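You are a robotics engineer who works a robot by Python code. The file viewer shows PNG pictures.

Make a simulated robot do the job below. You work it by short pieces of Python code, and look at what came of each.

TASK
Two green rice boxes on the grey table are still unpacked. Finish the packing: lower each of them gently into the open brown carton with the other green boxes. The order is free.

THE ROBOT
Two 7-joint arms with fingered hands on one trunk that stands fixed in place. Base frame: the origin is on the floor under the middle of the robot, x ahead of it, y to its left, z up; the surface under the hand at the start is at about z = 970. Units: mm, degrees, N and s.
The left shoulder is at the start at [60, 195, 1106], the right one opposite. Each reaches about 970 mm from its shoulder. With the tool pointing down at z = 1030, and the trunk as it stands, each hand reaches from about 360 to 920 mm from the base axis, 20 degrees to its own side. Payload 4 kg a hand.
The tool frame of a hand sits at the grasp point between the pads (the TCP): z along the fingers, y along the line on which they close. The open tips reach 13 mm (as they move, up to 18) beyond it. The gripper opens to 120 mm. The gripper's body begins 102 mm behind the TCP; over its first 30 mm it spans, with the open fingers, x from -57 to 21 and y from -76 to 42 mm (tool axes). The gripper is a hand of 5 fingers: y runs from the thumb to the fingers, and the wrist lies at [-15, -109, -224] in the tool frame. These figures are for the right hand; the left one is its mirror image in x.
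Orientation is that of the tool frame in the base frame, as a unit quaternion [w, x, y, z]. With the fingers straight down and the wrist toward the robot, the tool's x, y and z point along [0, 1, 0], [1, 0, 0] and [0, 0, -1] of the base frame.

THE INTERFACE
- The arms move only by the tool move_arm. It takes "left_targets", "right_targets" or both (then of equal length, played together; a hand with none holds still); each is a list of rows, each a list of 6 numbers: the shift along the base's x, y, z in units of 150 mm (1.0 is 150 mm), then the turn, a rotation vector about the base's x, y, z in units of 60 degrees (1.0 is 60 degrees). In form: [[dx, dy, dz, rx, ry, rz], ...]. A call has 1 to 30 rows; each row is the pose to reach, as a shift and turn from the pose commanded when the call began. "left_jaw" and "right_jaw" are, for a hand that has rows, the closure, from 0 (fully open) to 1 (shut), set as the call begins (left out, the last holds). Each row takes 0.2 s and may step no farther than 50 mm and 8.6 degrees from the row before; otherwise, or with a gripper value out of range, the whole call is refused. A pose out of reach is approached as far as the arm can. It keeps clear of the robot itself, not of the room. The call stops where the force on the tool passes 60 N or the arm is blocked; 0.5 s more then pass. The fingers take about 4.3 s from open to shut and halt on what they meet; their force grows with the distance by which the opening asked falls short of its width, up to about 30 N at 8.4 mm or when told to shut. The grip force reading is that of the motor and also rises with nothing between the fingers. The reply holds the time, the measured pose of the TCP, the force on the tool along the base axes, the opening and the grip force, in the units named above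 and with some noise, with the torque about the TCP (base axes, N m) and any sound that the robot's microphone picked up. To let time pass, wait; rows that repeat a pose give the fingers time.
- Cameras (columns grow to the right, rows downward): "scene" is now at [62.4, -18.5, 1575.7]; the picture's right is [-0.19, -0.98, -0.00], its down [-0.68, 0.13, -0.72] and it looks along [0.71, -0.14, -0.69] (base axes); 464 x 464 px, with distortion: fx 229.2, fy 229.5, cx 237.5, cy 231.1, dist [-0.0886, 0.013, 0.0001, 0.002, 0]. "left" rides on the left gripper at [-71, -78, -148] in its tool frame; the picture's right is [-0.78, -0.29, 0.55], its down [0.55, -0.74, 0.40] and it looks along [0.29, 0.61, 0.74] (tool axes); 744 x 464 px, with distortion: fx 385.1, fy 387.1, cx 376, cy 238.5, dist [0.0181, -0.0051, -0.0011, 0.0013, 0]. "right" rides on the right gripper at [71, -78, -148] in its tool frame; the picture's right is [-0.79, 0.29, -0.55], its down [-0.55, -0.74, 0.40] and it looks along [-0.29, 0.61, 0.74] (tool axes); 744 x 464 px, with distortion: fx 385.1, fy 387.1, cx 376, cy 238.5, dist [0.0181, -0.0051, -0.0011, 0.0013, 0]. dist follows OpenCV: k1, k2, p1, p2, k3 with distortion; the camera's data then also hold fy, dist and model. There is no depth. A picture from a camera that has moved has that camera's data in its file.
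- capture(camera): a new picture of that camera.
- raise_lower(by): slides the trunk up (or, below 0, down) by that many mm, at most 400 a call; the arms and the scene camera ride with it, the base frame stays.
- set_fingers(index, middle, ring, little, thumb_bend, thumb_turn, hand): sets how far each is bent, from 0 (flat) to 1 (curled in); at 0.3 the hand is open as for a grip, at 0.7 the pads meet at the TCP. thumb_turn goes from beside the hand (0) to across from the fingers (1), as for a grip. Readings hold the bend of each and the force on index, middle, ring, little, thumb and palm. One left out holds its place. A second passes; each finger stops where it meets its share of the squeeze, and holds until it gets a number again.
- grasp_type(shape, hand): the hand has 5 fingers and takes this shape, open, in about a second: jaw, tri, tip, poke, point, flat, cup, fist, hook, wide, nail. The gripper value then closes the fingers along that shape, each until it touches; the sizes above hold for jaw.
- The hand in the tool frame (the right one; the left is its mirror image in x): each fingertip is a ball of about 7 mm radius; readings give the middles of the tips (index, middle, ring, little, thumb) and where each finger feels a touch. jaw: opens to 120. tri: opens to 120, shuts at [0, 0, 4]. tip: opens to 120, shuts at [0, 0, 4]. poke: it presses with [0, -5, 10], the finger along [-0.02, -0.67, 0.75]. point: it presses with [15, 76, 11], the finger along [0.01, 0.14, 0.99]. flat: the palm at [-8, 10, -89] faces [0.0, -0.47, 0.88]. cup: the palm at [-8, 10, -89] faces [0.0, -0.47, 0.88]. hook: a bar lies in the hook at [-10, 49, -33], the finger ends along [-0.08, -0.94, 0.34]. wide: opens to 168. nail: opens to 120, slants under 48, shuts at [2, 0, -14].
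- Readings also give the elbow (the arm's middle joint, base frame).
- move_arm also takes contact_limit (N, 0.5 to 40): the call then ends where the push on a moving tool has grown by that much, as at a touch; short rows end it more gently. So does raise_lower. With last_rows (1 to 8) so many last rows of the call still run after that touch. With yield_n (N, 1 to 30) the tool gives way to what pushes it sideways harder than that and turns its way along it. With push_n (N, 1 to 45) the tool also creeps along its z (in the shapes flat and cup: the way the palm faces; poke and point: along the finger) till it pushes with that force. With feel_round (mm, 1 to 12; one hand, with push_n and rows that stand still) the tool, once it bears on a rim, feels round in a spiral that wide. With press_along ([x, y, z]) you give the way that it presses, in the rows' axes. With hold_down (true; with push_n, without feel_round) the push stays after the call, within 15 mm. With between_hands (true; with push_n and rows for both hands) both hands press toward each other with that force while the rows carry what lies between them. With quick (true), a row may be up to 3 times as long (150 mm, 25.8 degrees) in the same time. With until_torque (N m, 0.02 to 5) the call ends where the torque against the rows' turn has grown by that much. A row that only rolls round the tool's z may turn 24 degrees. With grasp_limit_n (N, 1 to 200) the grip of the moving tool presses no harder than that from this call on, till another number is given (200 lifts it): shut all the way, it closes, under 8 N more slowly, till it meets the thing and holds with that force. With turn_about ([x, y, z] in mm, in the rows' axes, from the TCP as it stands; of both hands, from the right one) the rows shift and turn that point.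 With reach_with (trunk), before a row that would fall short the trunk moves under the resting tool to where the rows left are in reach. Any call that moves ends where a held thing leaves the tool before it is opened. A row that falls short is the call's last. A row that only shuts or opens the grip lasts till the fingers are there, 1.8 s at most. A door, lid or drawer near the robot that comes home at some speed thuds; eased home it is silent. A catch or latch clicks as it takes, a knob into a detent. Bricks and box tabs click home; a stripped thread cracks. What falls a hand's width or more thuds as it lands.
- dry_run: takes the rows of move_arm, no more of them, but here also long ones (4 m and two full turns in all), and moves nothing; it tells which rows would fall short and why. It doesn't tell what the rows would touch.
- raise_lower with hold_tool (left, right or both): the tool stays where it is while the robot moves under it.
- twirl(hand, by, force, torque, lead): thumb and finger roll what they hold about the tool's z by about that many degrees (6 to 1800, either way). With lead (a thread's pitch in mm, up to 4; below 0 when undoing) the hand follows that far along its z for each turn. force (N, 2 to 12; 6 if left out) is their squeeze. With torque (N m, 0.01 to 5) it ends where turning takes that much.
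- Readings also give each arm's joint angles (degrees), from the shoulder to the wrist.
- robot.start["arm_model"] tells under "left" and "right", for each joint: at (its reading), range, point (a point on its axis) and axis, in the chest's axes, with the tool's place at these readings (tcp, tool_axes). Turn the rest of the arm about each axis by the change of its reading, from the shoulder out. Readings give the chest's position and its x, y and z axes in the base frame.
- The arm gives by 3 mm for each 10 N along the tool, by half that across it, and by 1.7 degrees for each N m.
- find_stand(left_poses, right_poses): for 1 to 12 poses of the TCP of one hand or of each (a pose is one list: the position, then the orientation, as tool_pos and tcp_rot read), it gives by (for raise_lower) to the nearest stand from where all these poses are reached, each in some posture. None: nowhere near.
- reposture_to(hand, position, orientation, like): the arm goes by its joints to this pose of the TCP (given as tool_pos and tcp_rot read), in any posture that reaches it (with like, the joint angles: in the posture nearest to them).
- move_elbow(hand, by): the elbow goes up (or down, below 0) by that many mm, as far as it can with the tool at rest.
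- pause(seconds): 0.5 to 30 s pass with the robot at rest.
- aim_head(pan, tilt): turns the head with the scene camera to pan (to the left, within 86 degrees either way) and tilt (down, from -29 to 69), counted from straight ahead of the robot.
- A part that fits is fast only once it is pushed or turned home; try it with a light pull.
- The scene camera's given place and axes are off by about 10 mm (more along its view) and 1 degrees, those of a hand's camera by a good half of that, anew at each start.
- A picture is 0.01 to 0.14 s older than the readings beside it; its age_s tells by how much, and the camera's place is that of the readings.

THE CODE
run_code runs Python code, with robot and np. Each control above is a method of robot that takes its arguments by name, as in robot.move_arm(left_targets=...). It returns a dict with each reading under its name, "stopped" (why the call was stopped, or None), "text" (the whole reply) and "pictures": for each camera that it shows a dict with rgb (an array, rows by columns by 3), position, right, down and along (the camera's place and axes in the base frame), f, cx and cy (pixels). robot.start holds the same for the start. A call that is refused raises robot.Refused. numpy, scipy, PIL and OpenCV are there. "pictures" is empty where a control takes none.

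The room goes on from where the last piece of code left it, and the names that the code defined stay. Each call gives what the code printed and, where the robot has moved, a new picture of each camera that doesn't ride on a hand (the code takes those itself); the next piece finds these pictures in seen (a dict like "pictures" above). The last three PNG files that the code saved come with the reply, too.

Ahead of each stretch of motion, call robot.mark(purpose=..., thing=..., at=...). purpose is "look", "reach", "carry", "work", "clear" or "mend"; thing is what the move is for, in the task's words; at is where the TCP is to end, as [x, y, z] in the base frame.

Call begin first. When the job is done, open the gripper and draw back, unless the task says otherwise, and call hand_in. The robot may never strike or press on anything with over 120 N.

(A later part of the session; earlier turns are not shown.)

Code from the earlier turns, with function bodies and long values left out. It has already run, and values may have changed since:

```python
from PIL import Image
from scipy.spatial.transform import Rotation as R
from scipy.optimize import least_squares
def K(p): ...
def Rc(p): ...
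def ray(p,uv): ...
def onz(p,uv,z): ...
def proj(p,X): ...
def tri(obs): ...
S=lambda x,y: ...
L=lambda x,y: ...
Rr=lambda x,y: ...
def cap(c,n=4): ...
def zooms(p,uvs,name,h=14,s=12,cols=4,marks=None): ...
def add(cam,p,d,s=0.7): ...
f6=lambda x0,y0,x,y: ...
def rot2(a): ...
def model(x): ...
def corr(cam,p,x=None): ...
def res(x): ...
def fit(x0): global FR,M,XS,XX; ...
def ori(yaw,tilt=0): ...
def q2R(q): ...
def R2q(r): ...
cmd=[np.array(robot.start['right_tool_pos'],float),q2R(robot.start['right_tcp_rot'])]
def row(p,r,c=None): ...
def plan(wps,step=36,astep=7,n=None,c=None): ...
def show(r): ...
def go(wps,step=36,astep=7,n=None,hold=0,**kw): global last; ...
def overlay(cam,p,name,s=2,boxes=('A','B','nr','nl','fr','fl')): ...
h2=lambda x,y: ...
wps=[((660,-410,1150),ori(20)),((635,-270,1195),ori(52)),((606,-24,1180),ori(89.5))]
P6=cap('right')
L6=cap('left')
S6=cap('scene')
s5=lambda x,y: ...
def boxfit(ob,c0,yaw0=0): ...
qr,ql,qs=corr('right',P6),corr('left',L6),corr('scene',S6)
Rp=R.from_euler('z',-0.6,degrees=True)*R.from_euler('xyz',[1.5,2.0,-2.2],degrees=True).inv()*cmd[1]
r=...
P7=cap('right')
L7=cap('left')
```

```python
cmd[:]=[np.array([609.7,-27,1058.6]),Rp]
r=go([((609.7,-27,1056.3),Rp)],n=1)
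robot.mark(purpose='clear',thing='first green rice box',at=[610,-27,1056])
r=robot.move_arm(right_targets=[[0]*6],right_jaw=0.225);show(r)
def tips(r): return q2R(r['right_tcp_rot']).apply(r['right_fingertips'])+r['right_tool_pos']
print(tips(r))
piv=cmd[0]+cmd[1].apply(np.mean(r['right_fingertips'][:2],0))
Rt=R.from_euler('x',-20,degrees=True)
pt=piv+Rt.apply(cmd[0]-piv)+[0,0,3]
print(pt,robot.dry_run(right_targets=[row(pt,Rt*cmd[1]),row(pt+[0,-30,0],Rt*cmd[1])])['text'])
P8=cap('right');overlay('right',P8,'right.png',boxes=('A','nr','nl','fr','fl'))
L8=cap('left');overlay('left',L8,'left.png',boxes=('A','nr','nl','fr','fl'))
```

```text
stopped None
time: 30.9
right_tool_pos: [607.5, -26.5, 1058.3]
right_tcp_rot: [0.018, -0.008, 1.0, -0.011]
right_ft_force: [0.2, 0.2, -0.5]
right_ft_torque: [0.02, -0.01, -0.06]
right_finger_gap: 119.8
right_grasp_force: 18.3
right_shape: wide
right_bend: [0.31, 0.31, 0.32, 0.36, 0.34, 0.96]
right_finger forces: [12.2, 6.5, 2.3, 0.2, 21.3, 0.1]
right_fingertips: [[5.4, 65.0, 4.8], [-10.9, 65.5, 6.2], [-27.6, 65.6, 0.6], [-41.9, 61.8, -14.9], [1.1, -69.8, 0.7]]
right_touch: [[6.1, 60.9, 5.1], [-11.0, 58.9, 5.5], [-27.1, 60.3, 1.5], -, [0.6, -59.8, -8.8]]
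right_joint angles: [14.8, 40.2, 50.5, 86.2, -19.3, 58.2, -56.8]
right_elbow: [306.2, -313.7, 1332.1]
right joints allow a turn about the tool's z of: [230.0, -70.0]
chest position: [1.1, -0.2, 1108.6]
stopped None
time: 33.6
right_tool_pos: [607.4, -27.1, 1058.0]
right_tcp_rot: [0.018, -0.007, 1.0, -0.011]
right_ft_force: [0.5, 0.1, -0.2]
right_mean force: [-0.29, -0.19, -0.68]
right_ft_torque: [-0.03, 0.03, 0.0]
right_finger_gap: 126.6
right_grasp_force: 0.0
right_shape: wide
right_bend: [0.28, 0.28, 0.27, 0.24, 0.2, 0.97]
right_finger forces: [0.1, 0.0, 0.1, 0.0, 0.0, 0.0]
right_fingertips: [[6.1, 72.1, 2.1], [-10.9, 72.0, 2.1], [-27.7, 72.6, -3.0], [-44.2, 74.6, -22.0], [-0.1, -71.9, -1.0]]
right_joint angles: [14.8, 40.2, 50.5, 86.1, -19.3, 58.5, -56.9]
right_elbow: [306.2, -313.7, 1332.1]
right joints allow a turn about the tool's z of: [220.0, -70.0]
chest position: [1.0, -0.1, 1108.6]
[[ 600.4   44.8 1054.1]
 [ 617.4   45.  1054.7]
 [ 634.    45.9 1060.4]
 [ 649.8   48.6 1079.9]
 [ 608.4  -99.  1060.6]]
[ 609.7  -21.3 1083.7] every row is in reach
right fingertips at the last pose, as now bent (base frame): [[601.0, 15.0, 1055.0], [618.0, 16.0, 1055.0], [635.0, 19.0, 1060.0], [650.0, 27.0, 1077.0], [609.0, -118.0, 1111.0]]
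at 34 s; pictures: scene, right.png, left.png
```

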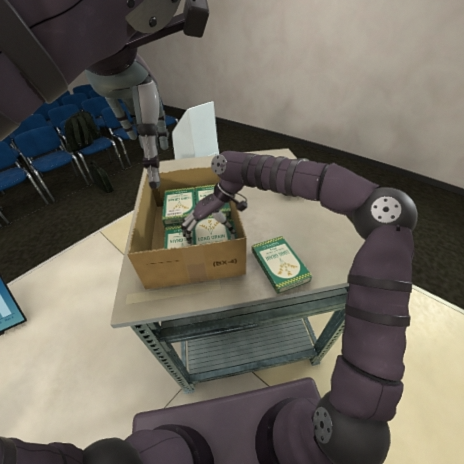

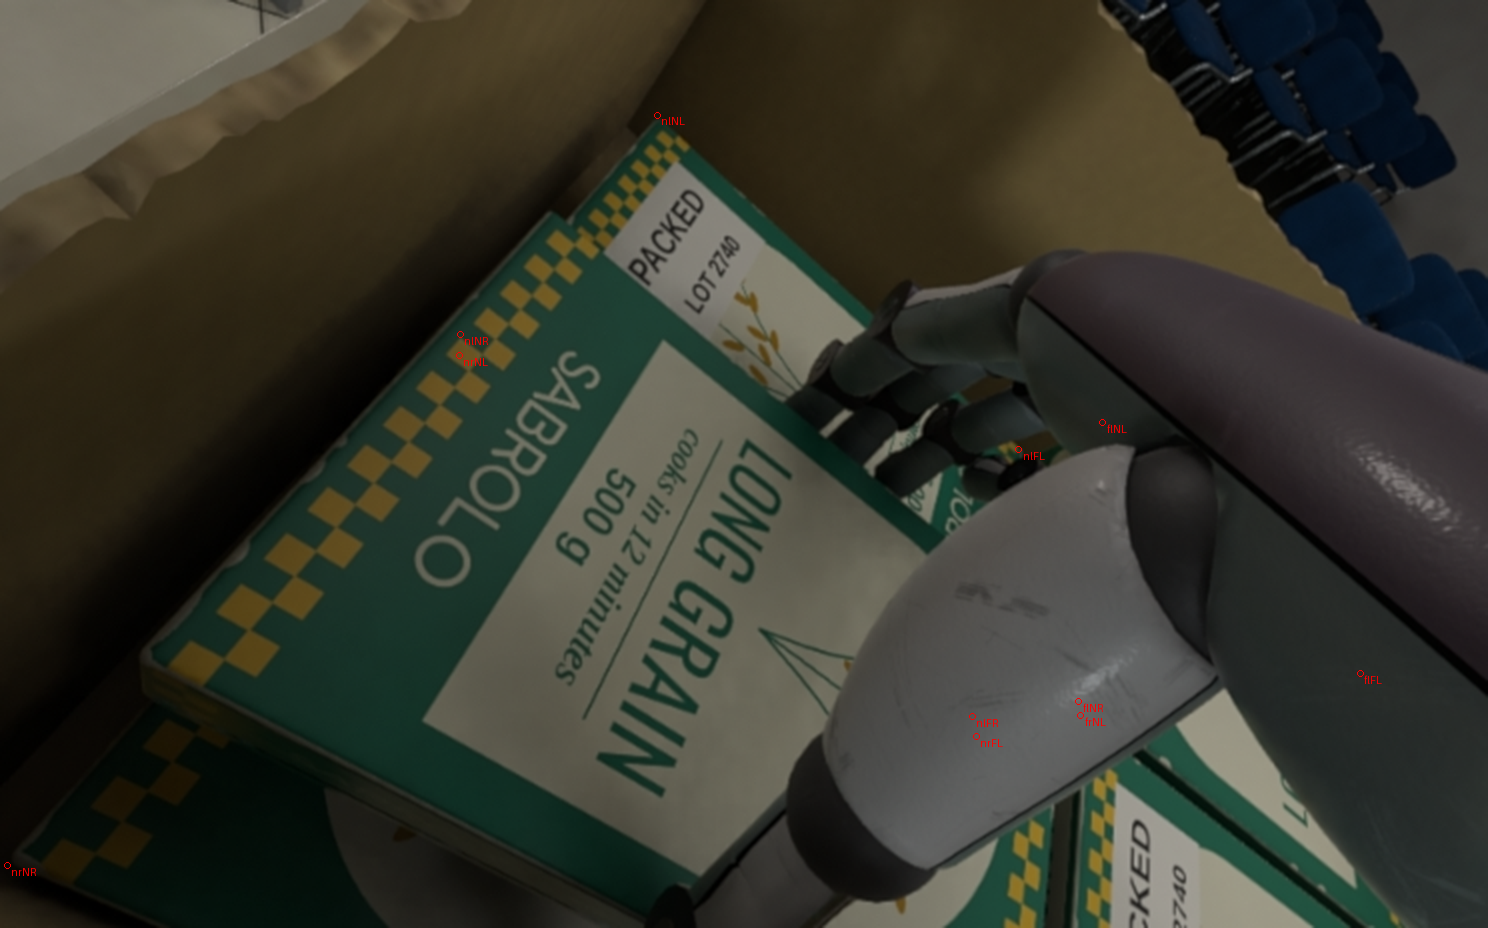

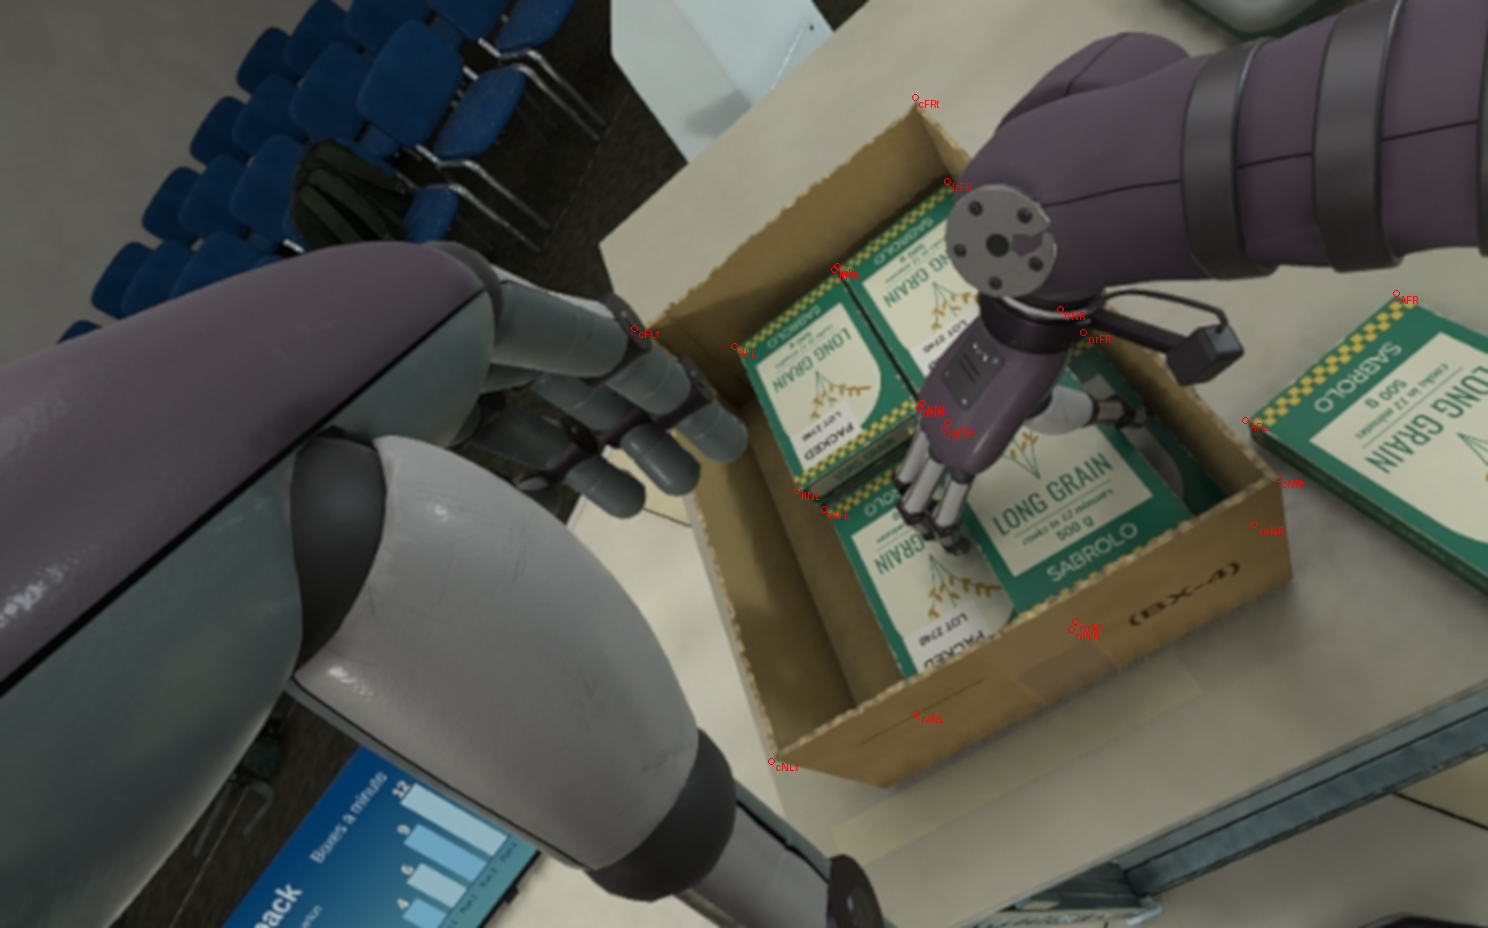

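```python
q=corr('right',P8);print('box corners',onz(q,h2(552,210),1069),onz(q,h2(138,656),1069),'below',onz(q,h2(14,858),1038))
robot.mark(purpose='work',thing='first green rice box',at=[610,-51,1084])
Rh=R.from_euler('x',-10,degrees=True);ph=piv+Rh.apply(cmd[0]-piv)+[0,0.5,2]
Rtl=Rt*cmd[1]
r=go([(ph,Rh*cmd[1]),(pt+[0.5,0.5,1],Rtl)],step=12,astep=5)
r=robot.set_fingers(thumb_bend=0.47,hand='right');show(r);print(tips(r))
L9=cap('left');overlay('left',L9,'left.png',boxes=('A','nr','nl','fr','fl'))
```

```text
box corners [ 516.    33.7 1069. ] [ 515.1  -85.4 1069. ] below [ 517.3 -111.8 1038. ]
stopped None
time: 35.2
right_tool_pos: [608.5, -20.7, 1085.1]
right_tcp_rot: [0.012, -0.009, 0.983, -0.183]
right_ft_force: [0.0, 0.2, 0.2]
right_ft_torque: [0.03, 0.01, 0.02]
right_finger_gap: 126.5
right_grasp_force: 0.0
right_shape: wide
right_bend: [0.28, 0.28, 0.27, 0.24, 0.2, 0.97]
right_finger forces: [0.0, 0.0, 0.1, 0.1, 0.0, 0.1]
right_fingertips: [[6.1, 72.1, 2.1], [-10.9, 72.0, 2.1], [-27.7, 72.6, -3.0], [-44.2, 74.6, -22.0], [-0.1, -71.9, -1.0]]
right_joint angles: [-1.4, 42.1, 42.1, 78.6, -32.3, 72.6, -44.8]
right_elbow: [314.5, -248.2, 1344.8]
right joints allow a turn about the tool's z of: [200.0, -50.0]
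chest position: [1.0, 0.3, 1108.6]
stopped None
time: 36.5
right_tool_pos: [608.5, -20.4, 1085.2]
right_tcp_rot: [0.012, -0.009, 0.983, -0.183]
right_ft_force: [0.6, 0.9, 1.0]
right_mean force: [-0.17, 0.22, 0.02]
right_ft_torque: [-0.01, 0.03, -0.01]
right_finger_gap: 103.2
right_grasp_force: 0.1
right_shape: fingers
right_bend: [0.28, 0.28, 0.27, 0.24, 0.43, 0.96]
right_finger forces: [0.0, 0.0, 0.1, 0.0, 0.0, 0.0]
right_fingertips: [[6.1, 72.1, 2.1], [-10.9, 72.0, 2.1], [-27.7, 72.6, -3.0], [-44.2, 74.6, -22.0], [4.3, -45.9, 4.5]]
right_joint angles: [-1.4, 42.1, 42.1, 78.6, -32.3, 72.5, -44.8]
right_elbow: [314.5, -248.2, 1344.8]
chest position: [1.0, 0.1, 1108.6]
[[ 601.5   46.  1057.2]
 [ 618.5   46.3 1057.5]
 [ 635.1   49.  1062.4]
 [ 651.1   58.1 1079.8]
 [ 604.9  -64.9 1097.4]]
at 37 s; pictures: scene, left.png
```

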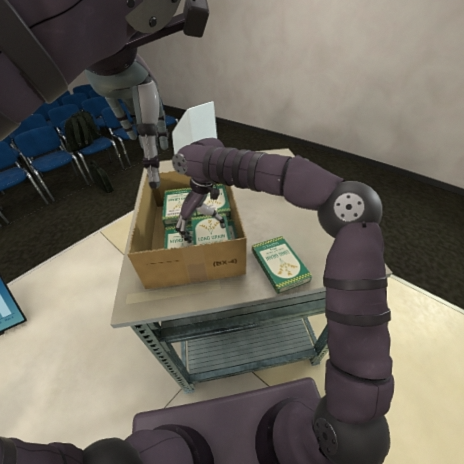

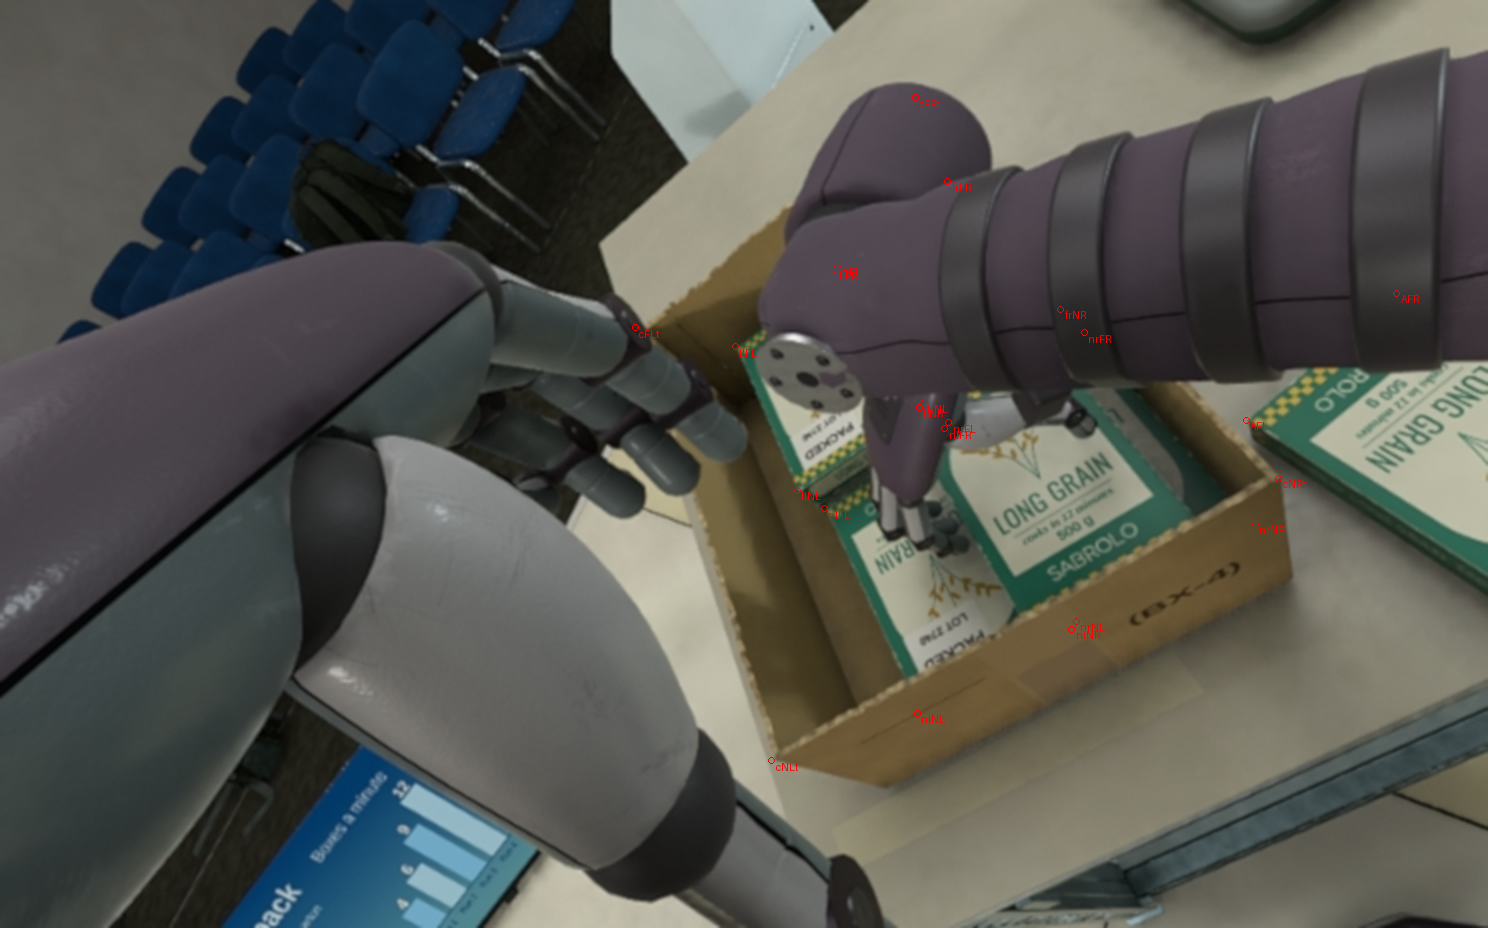

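```python
r=go([(cmd[0]+[0,-32,-1],Rtl)],step=5,contact_limit=7);print(tips(r))
P10=cap('right');overlay('right',P10,'right.png',boxes=('A','nr','nl','fr','fl'))
L10=cap('left');overlay('left',L10,'left.png',boxes=('A','nr','nl','fr','fl'))
```

```text
stopped None
time: 38.6
right_tool_pos: [608.9, -50.4, 1083.9]
right_tcp_rot: [0.016, -0.01, 0.983, -0.183]
right_ft_force: [-0.5, 2.7, 1.1]
right_ft_torque: [0.17, 0.02, 0.05]
right_finger_gap: 102.5
right_grasp_force: 1.7
right_shape: fingers
right_bend: [0.26, 0.27, 0.27, 0.24, 0.43, 0.96]
right_finger forces: [1.5, 1.2, 0.0, 0.1, 0.0, 0.1]
right_fingertips: [[5.9, 73.9, 2.5], [-11.4, 73.8, 1.6], [-27.7, 72.6, -3.0], [-44.2, 74.6, -22.0], [4.6, -44.4, 3.5]]
right_touch: [[6.7, 68.4, 4.2], [-10.8, 68.4, 3.5], -, -, -]
right_joint angles: [1.9, 39.6, 42.0, 80.8, -31.2, 71.9, -47.7]
right_elbow: [304.9, -264.8, 1348.6]
right joints allow a turn about the tool's z of: [210.0, -50.0]
chest position: [0.9, 0.3, 1108.6]
[[ 602.1   17.5 1054.8]
 [ 619.3   18.2 1056.2]
 [ 635.5   19.1 1061.3]
 [ 651.3   28.2 1078.8]
 [ 605.   -93.2 1096.5]]
at 39 s; pictures: scene, right.png, left.png
```

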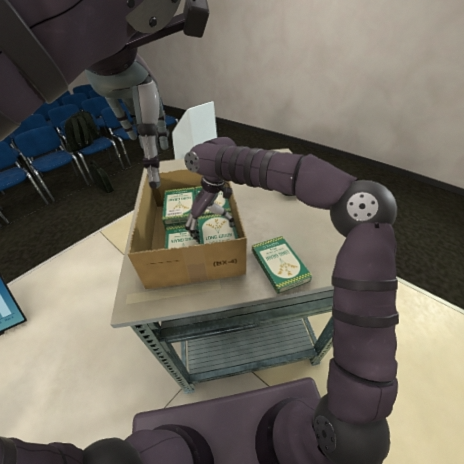

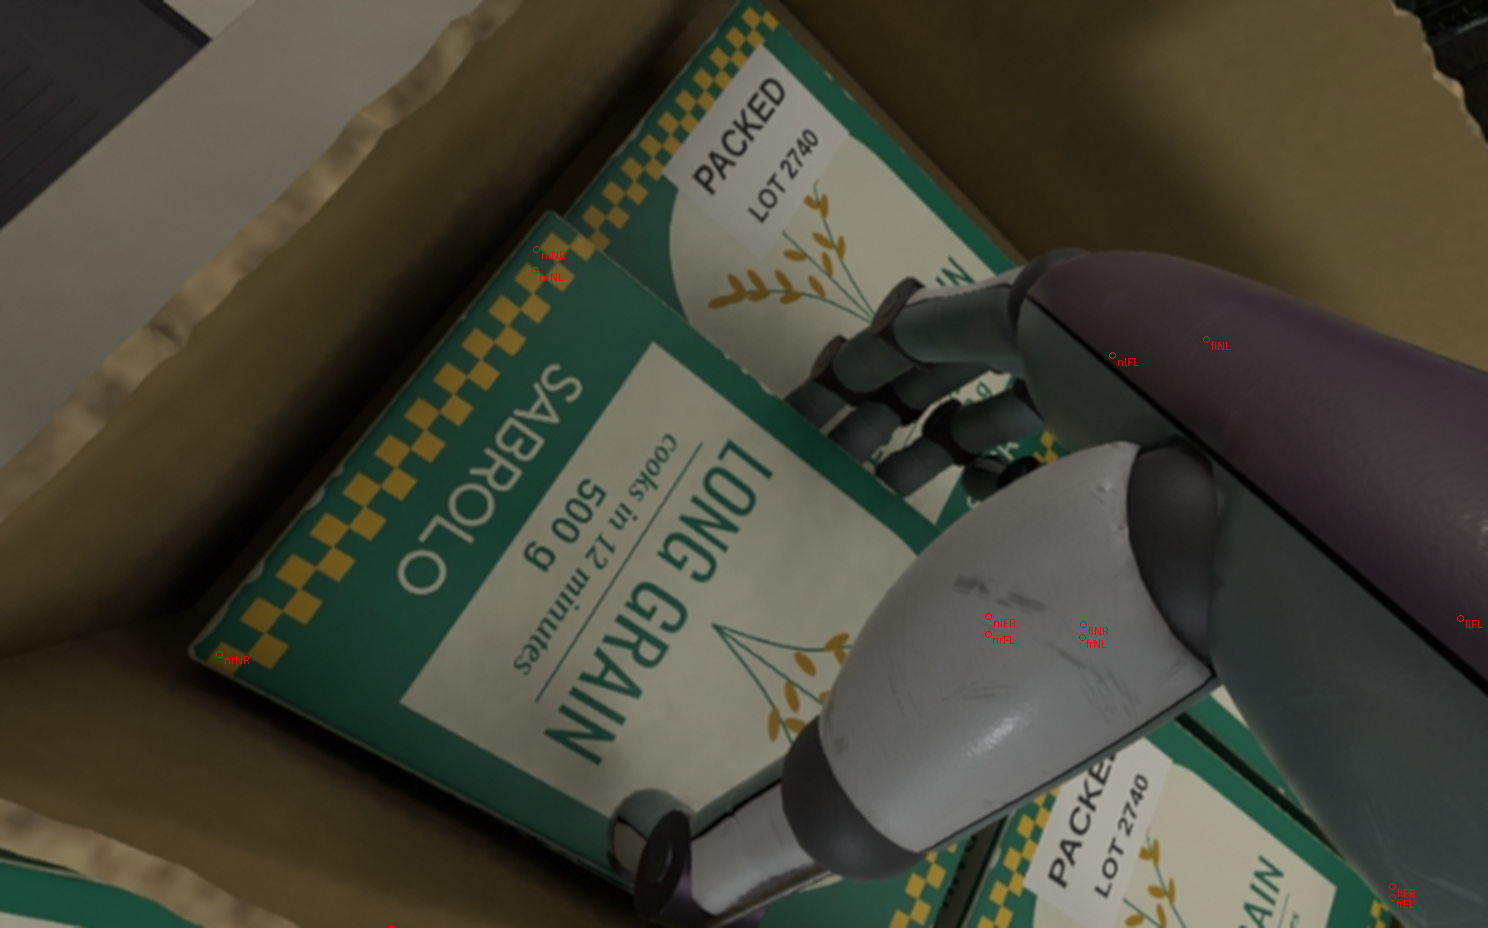

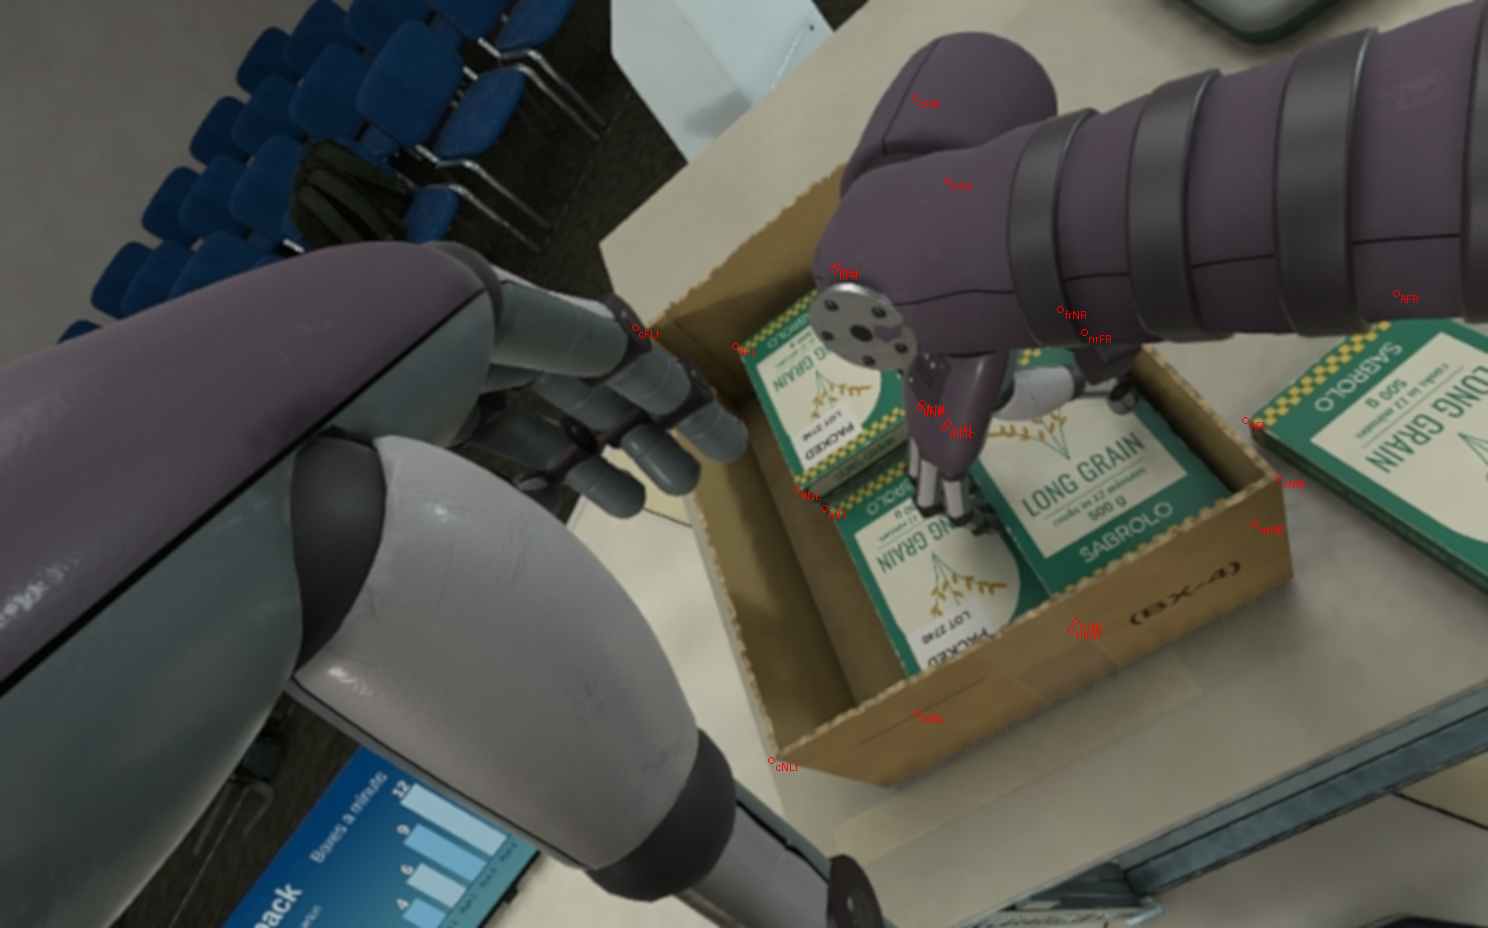

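```python
q=corr('right',P10);print('box corners',onz(q,h2(551,208),1069),onz(q,h2(186,651),1069))
robot.mark(purpose='clear',thing='first green rice box',at=[595,-52,1172])
r=go([((609,-45,1108),R.from_euler('x',-17,degrees=True)*Rp),((595,-52,1172),R.from_euler('x',-6,degrees=True)*ori(93))],step=22,astep=5)
robot.mark(purpose='reach',thing='second green rice box',at=[507,-238,989])
if not r['stopped']:
    r=go([((550,-160,1180),ori(97)),((512,-236,1165),ori(100.3)),((508,-238,1135),ori(100.8))],step=34,right_jaw=0.14)
P11=cap('right');overlay('right',P11,'right.png',boxes=('A',))
L11=cap('left');overlay('left',L11,'left.png',boxes=('A','nr','nl','fr','fl'))
```

```text
box corners [ 514.8    9.9 1069. ] [ 514.7 -109.3 1069. ]
stopped None
time: 40.3
right_tool_pos: [593.2, -51.4, 1172.2]
right_tcp_rot: [-0.001, -0.026, 0.998, -0.05]
right_ft_force: [0.4, 0.2, 0.0]
right_ft_torque: [0.03, 0.0, 0.01]
right_finger_gap: 101.4
right_grasp_force: 0.1
right_shape: fingers
right_bend: [0.27, 0.28, 0.27, 0.24, 0.43, 0.96]
right_finger forces: [0.1, 0.0, 0.0, 0.0, 0.0, 0.0]
right_fingertips: [[6.1, 71.7, 2.2], [-10.8, 72.5, 2.2], [-27.7, 72.6, -3.0], [-44.2, 74.6, -22.0], [4.6, -44.4, 3.5]]
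right_joint angles: [8.3, 35.5, 50.3, 72.2, -16.9, 78.5, -54.9]
right_elbow: [285.2, -289.5, 1358.8]
right joints allow a turn about the tool's z of: [110.0, -40.0]
chest position: [0.9, -0.1, 1108.6]
stopped None
time: 43.4
right_tool_pos: [506.4, -239.0, 1134.3]
right_tcp_rot: [-0.003, -0.093, 0.996, 0.001]
right_ft_force: [0.8, 0.1, 0.3]
right_ft_torque: [-0.03, 0.02, -0.02]
right_finger_gap: 145.5
right_grasp_force: 0.1
right_shape: wide
right_bend: [0.24, 0.25, 0.24, 0.17, 0.05, 1.0]
right_finger forces: [0.1, 0.0, 0.1, 0.1, 0.1, 0.0]
right_fingertips: [[6.2, 79.7, -2.7], [-11.7, 78.6, -3.3], [-27.7, 80.0, -8.1], [-43.9, 81.1, -25.9], [-0.2, -79.4, -6.0]]
right_joint angles: [42.2, 19.1, 55.2, 88.4, 1.8, 83.5, -87.6]
right_elbow: [180.9, -368.1, 1387.9]
right joints allow a turn about the tool's z of: [270.0, -60.0]
chest position: [1.7, -0.5, 1110.3]
at 43 s; pictures: scene, right.png, left.png
```

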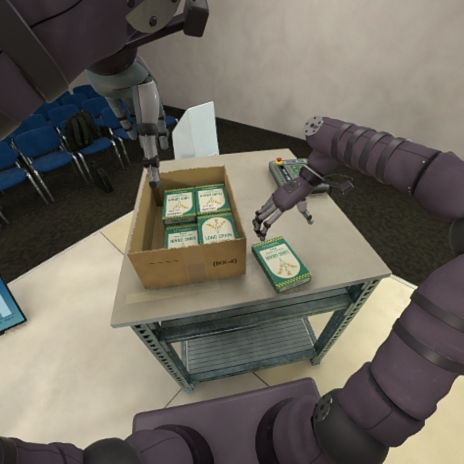

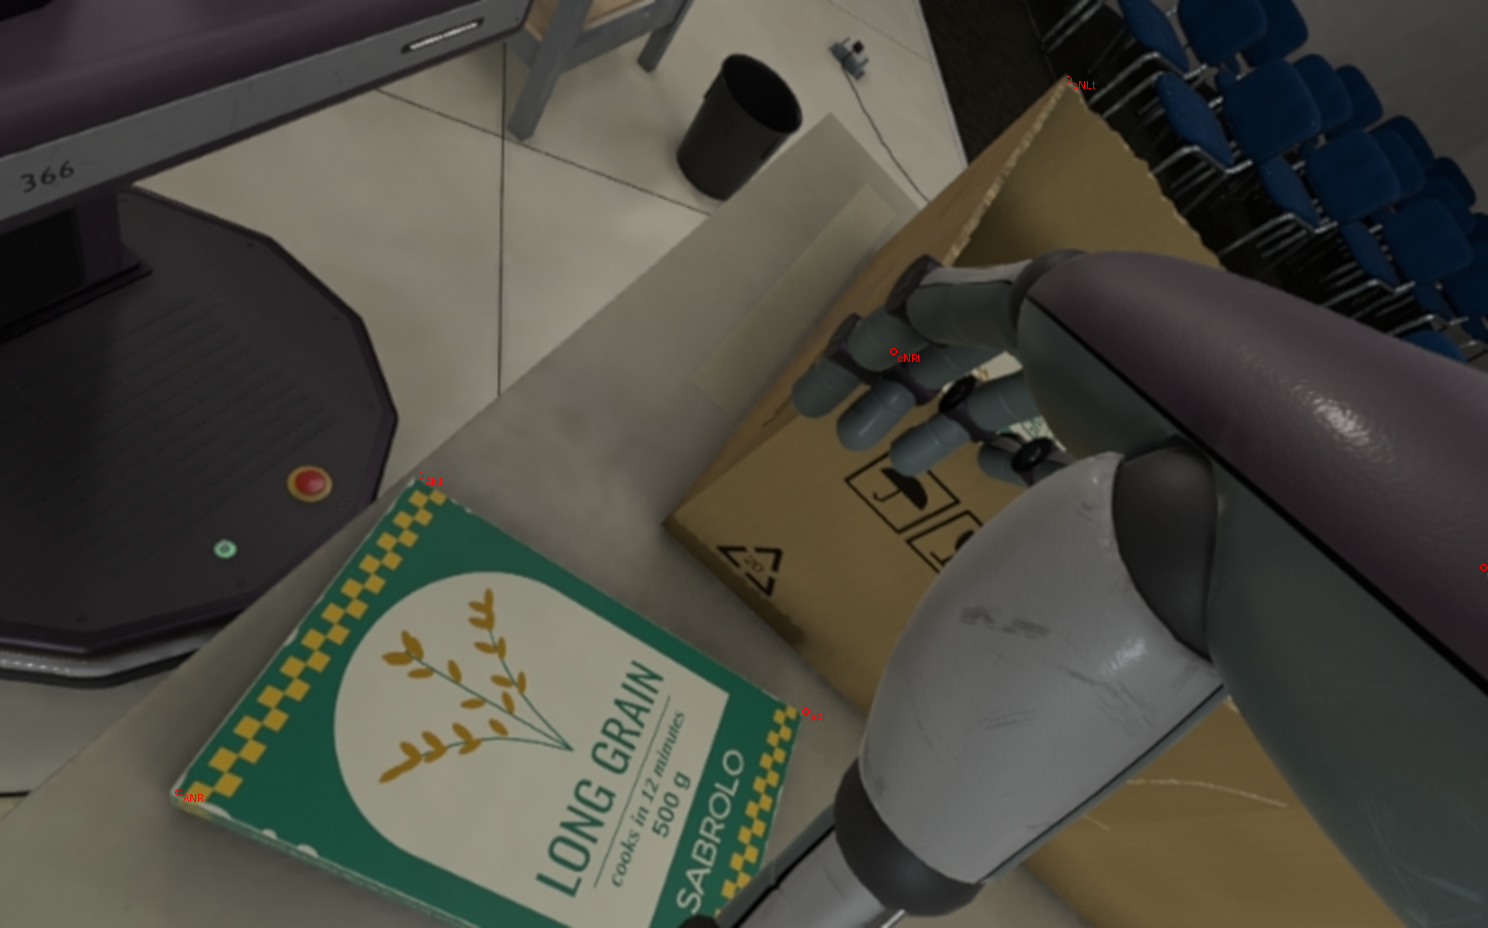

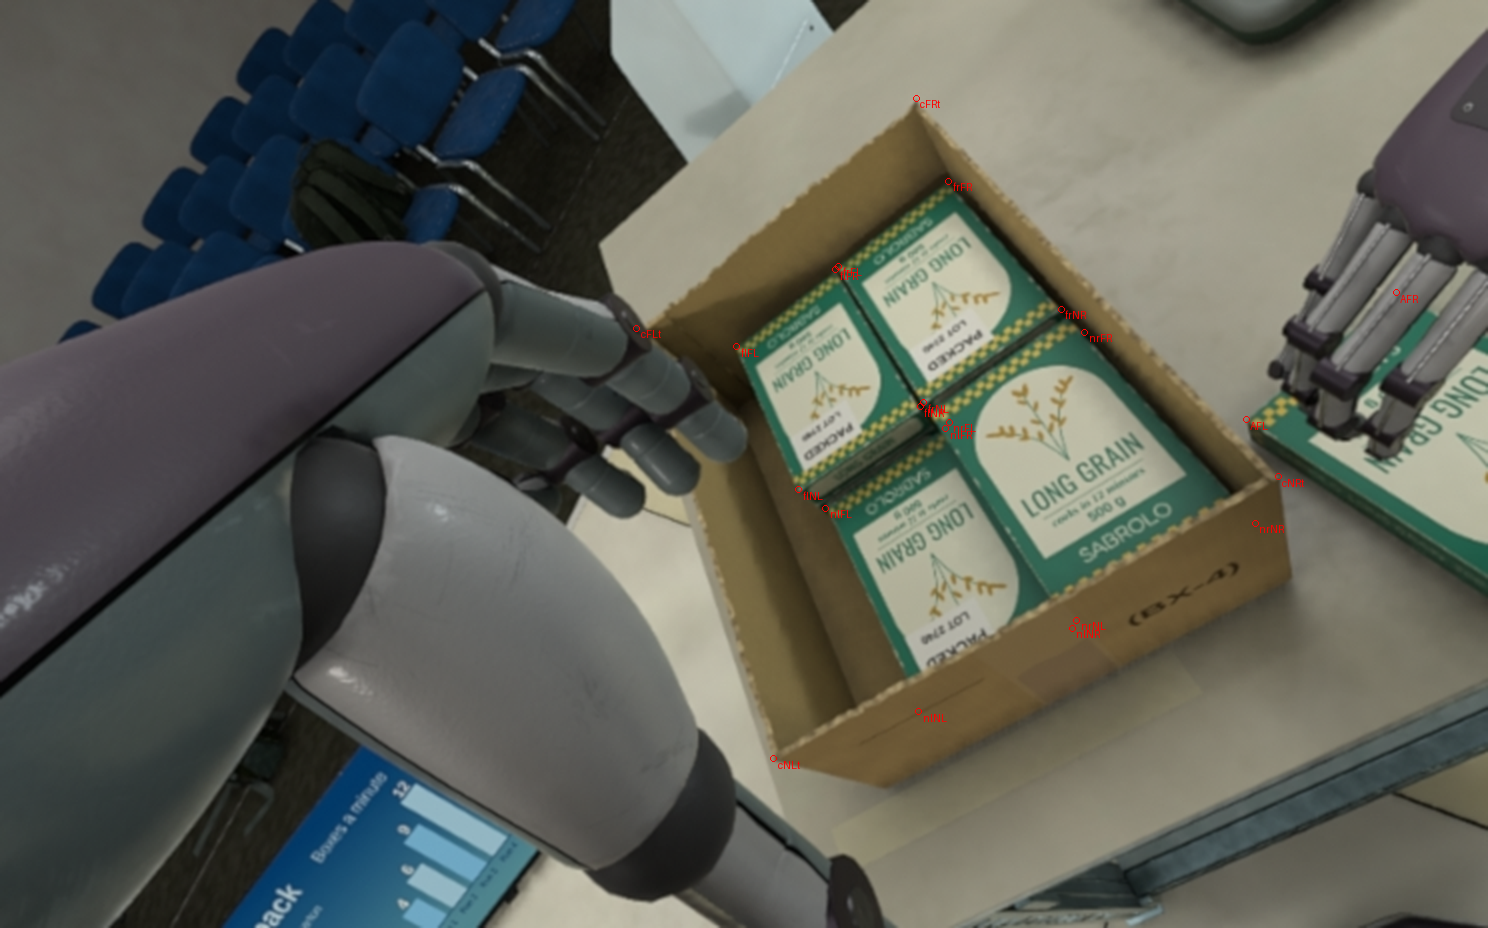

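```python
q=corr('right',P11);a,b,c=[onz(q,h2(*u),1001.5) for u in [(417,474),(169,792),(803,710)]];print(a,b,c,(b+c)/2)
r=go([((508.5,-237.5,1018),ori(100.8))],step=25)
P12=cap('right');overlay('right',P12,'right.png',boxes=('A',))
```

```text
[ 406.1 -195.8 1001.5] [ 428.1 -315.1 1001.5] [ 592.7 -160.1 1001.5] [ 510.4 -237.6 1001.5]
stopped None
time: 45.4
right_tool_pos: [507.1, -236.9, 1018.3]
right_tcp_rot: [-0.003, -0.093, 0.996, 0.0]
right_ft_force: [0.2, 0.6, -0.1]
right_ft_torque: [-0.03, 0.0, 0.01]
right_finger_gap: 145.5
right_grasp_force: 0.0
right_shape: wide
right_bend: [0.24, 0.25, 0.24, 0.17, 0.05, 1.0]
right_finger forces: [0.1, 0.1, 0.0, 0.0, 0.0, 0.1]
right_fingertips: [[6.2, 79.7, -2.7], [-11.7, 78.6, -3.3], [-27.7, 80.0, -8.1], [-43.9, 81.1, -25.9], [-0.2, -79.4, -6.0]]
right_joint angles: [44.3, 25.7, 52.2, 99.5, -3.3, 69.2, -92.1]
right_elbow: [205.4, -394.7, 1359.5]
right joints allow a turn about the tool's z of: [70.0, -120.0]
chest position: [1.8, -0.7, 1110.2]
at 45 s; pictures: scene, right.png
```

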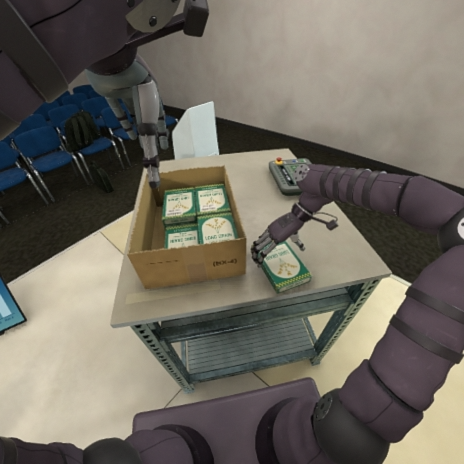

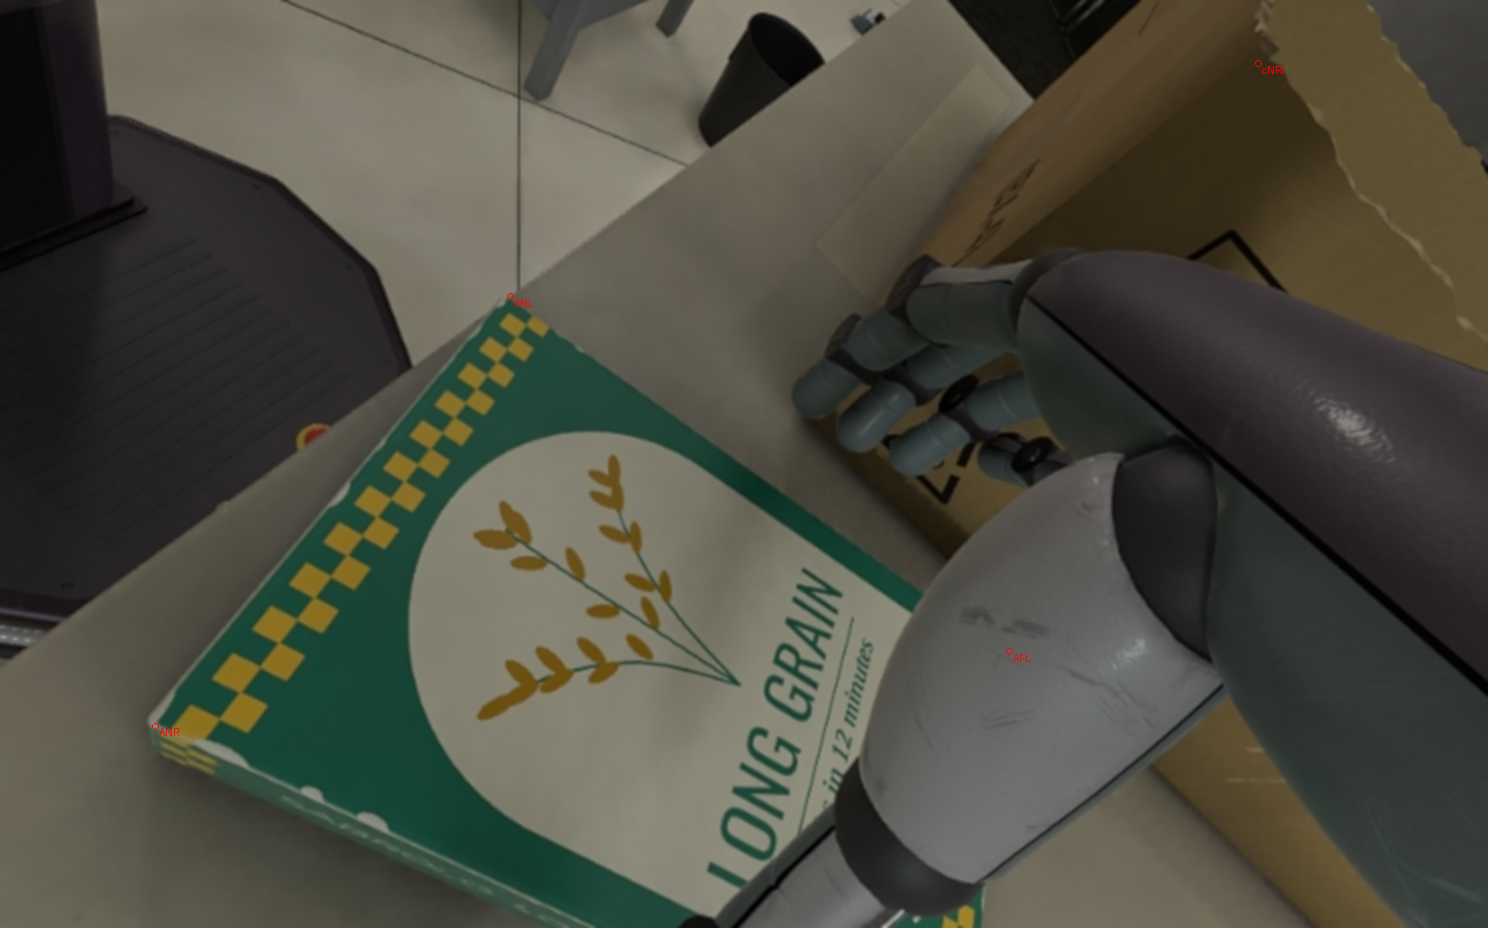

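```python
robot.mark(purpose='reach',thing='second green rice box',at=[509,-238,988])
r=go([((510,-237.8,988),ori(100.8))],step=12)
P13=cap('right');overlay('right',P13,'right0.png',boxes=('A',))
if not r['stopped'] and np.linalg.norm(r['right_ft_force'])<2 and max(r['right_finger forces'])<0.5:
    r=robot.move_arm(right_targets=[[0]*6],right_jaw=1,grasp_limit_n=18);show(r)
    P14=cap('right');overlay('right',P14,'right.png',boxes=('A',))
```

```text
stopped None
time: 46.8
right_tool_pos: [507.6, -236.5, 987.6]
right_tcp_rot: [-0.003, -0.093, 0.996, 0.001]
right_ft_force: [-0.5, 0.4, 0.3]
right_ft_torque: [-0.02, -0.01, 0.02]
right_finger_gap: 145.5
right_grasp_force: 0.0
right_shape: wide
right_bend: [0.24, 0.25, 0.24, 0.17, 0.05, 1.0]
right_finger forces: [0.0, 0.1, 0.0, 0.1, 0.0, 0.0]
right_fingertips: [[6.2, 79.7, -2.7], [-11.7, 78.6, -3.3], [-27.7, 80.0, -8.1], [-43.9, 81.1, -25.9], [-0.2, -79.4, -6.0]]
right_joint angles: [44.1, 28.1, 50.6, 101.3, -5.0, 65.8, -92.9]
right_elbow: [215.1, -400.7, 1349.7]
right joints allow a turn about the tool's z of: [70.0, -130.0]
chest position: [1.8, -0.6, 1110.2]
stopped None
time: 48.8
right_tool_pos: [509.3, -239.6, 990.3]
right_tcp_rot: [-0.001, -0.095, 0.995, -0.008]
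right_ft_force: [1.5, -3.9, 6.8]
right_mean force: [0.4, -0.98, 2.33]
right_ft_torque: [-0.45, -0.07, 0.2]
right_finger_gap: 142.5
right_grasp_force: 17.7
right_shape: wide
right_bend: [0.3, 0.3, 0.31, 0.34, 0.0, 0.96]
right_finger forces: [11.2, 5.7, 3.0, 1.8, 25.9, 0.0]
right_fingertips: [[6.0, 66.6, 4.9], [-10.5, 67.1, 5.1], [-28.7, 67.4, -0.2], [-42.9, 64.7, -16.7], [-0.3, -71.9, -2.3]]
right_touch: [[5.9, 62.2, 5.2], [-11.9, 61.5, 5.3], [-28.1, 61.2, -0.2], [-42.9, 60.8, -12.1], [1.5, -59.4, -10.5]]
right_joint angles: [43.6, 27.7, 50.5, 101.2, -5.7, 66.0, -92.6]
right_elbow: [214.5, -399.3, 1352.2]
right joints allow a turn about the tool's z of: [70.0, -130.0]
chest position: [1.6, -0.7, 1110.3]
at 49 s; pictures: scene, right0.png, right.png
```

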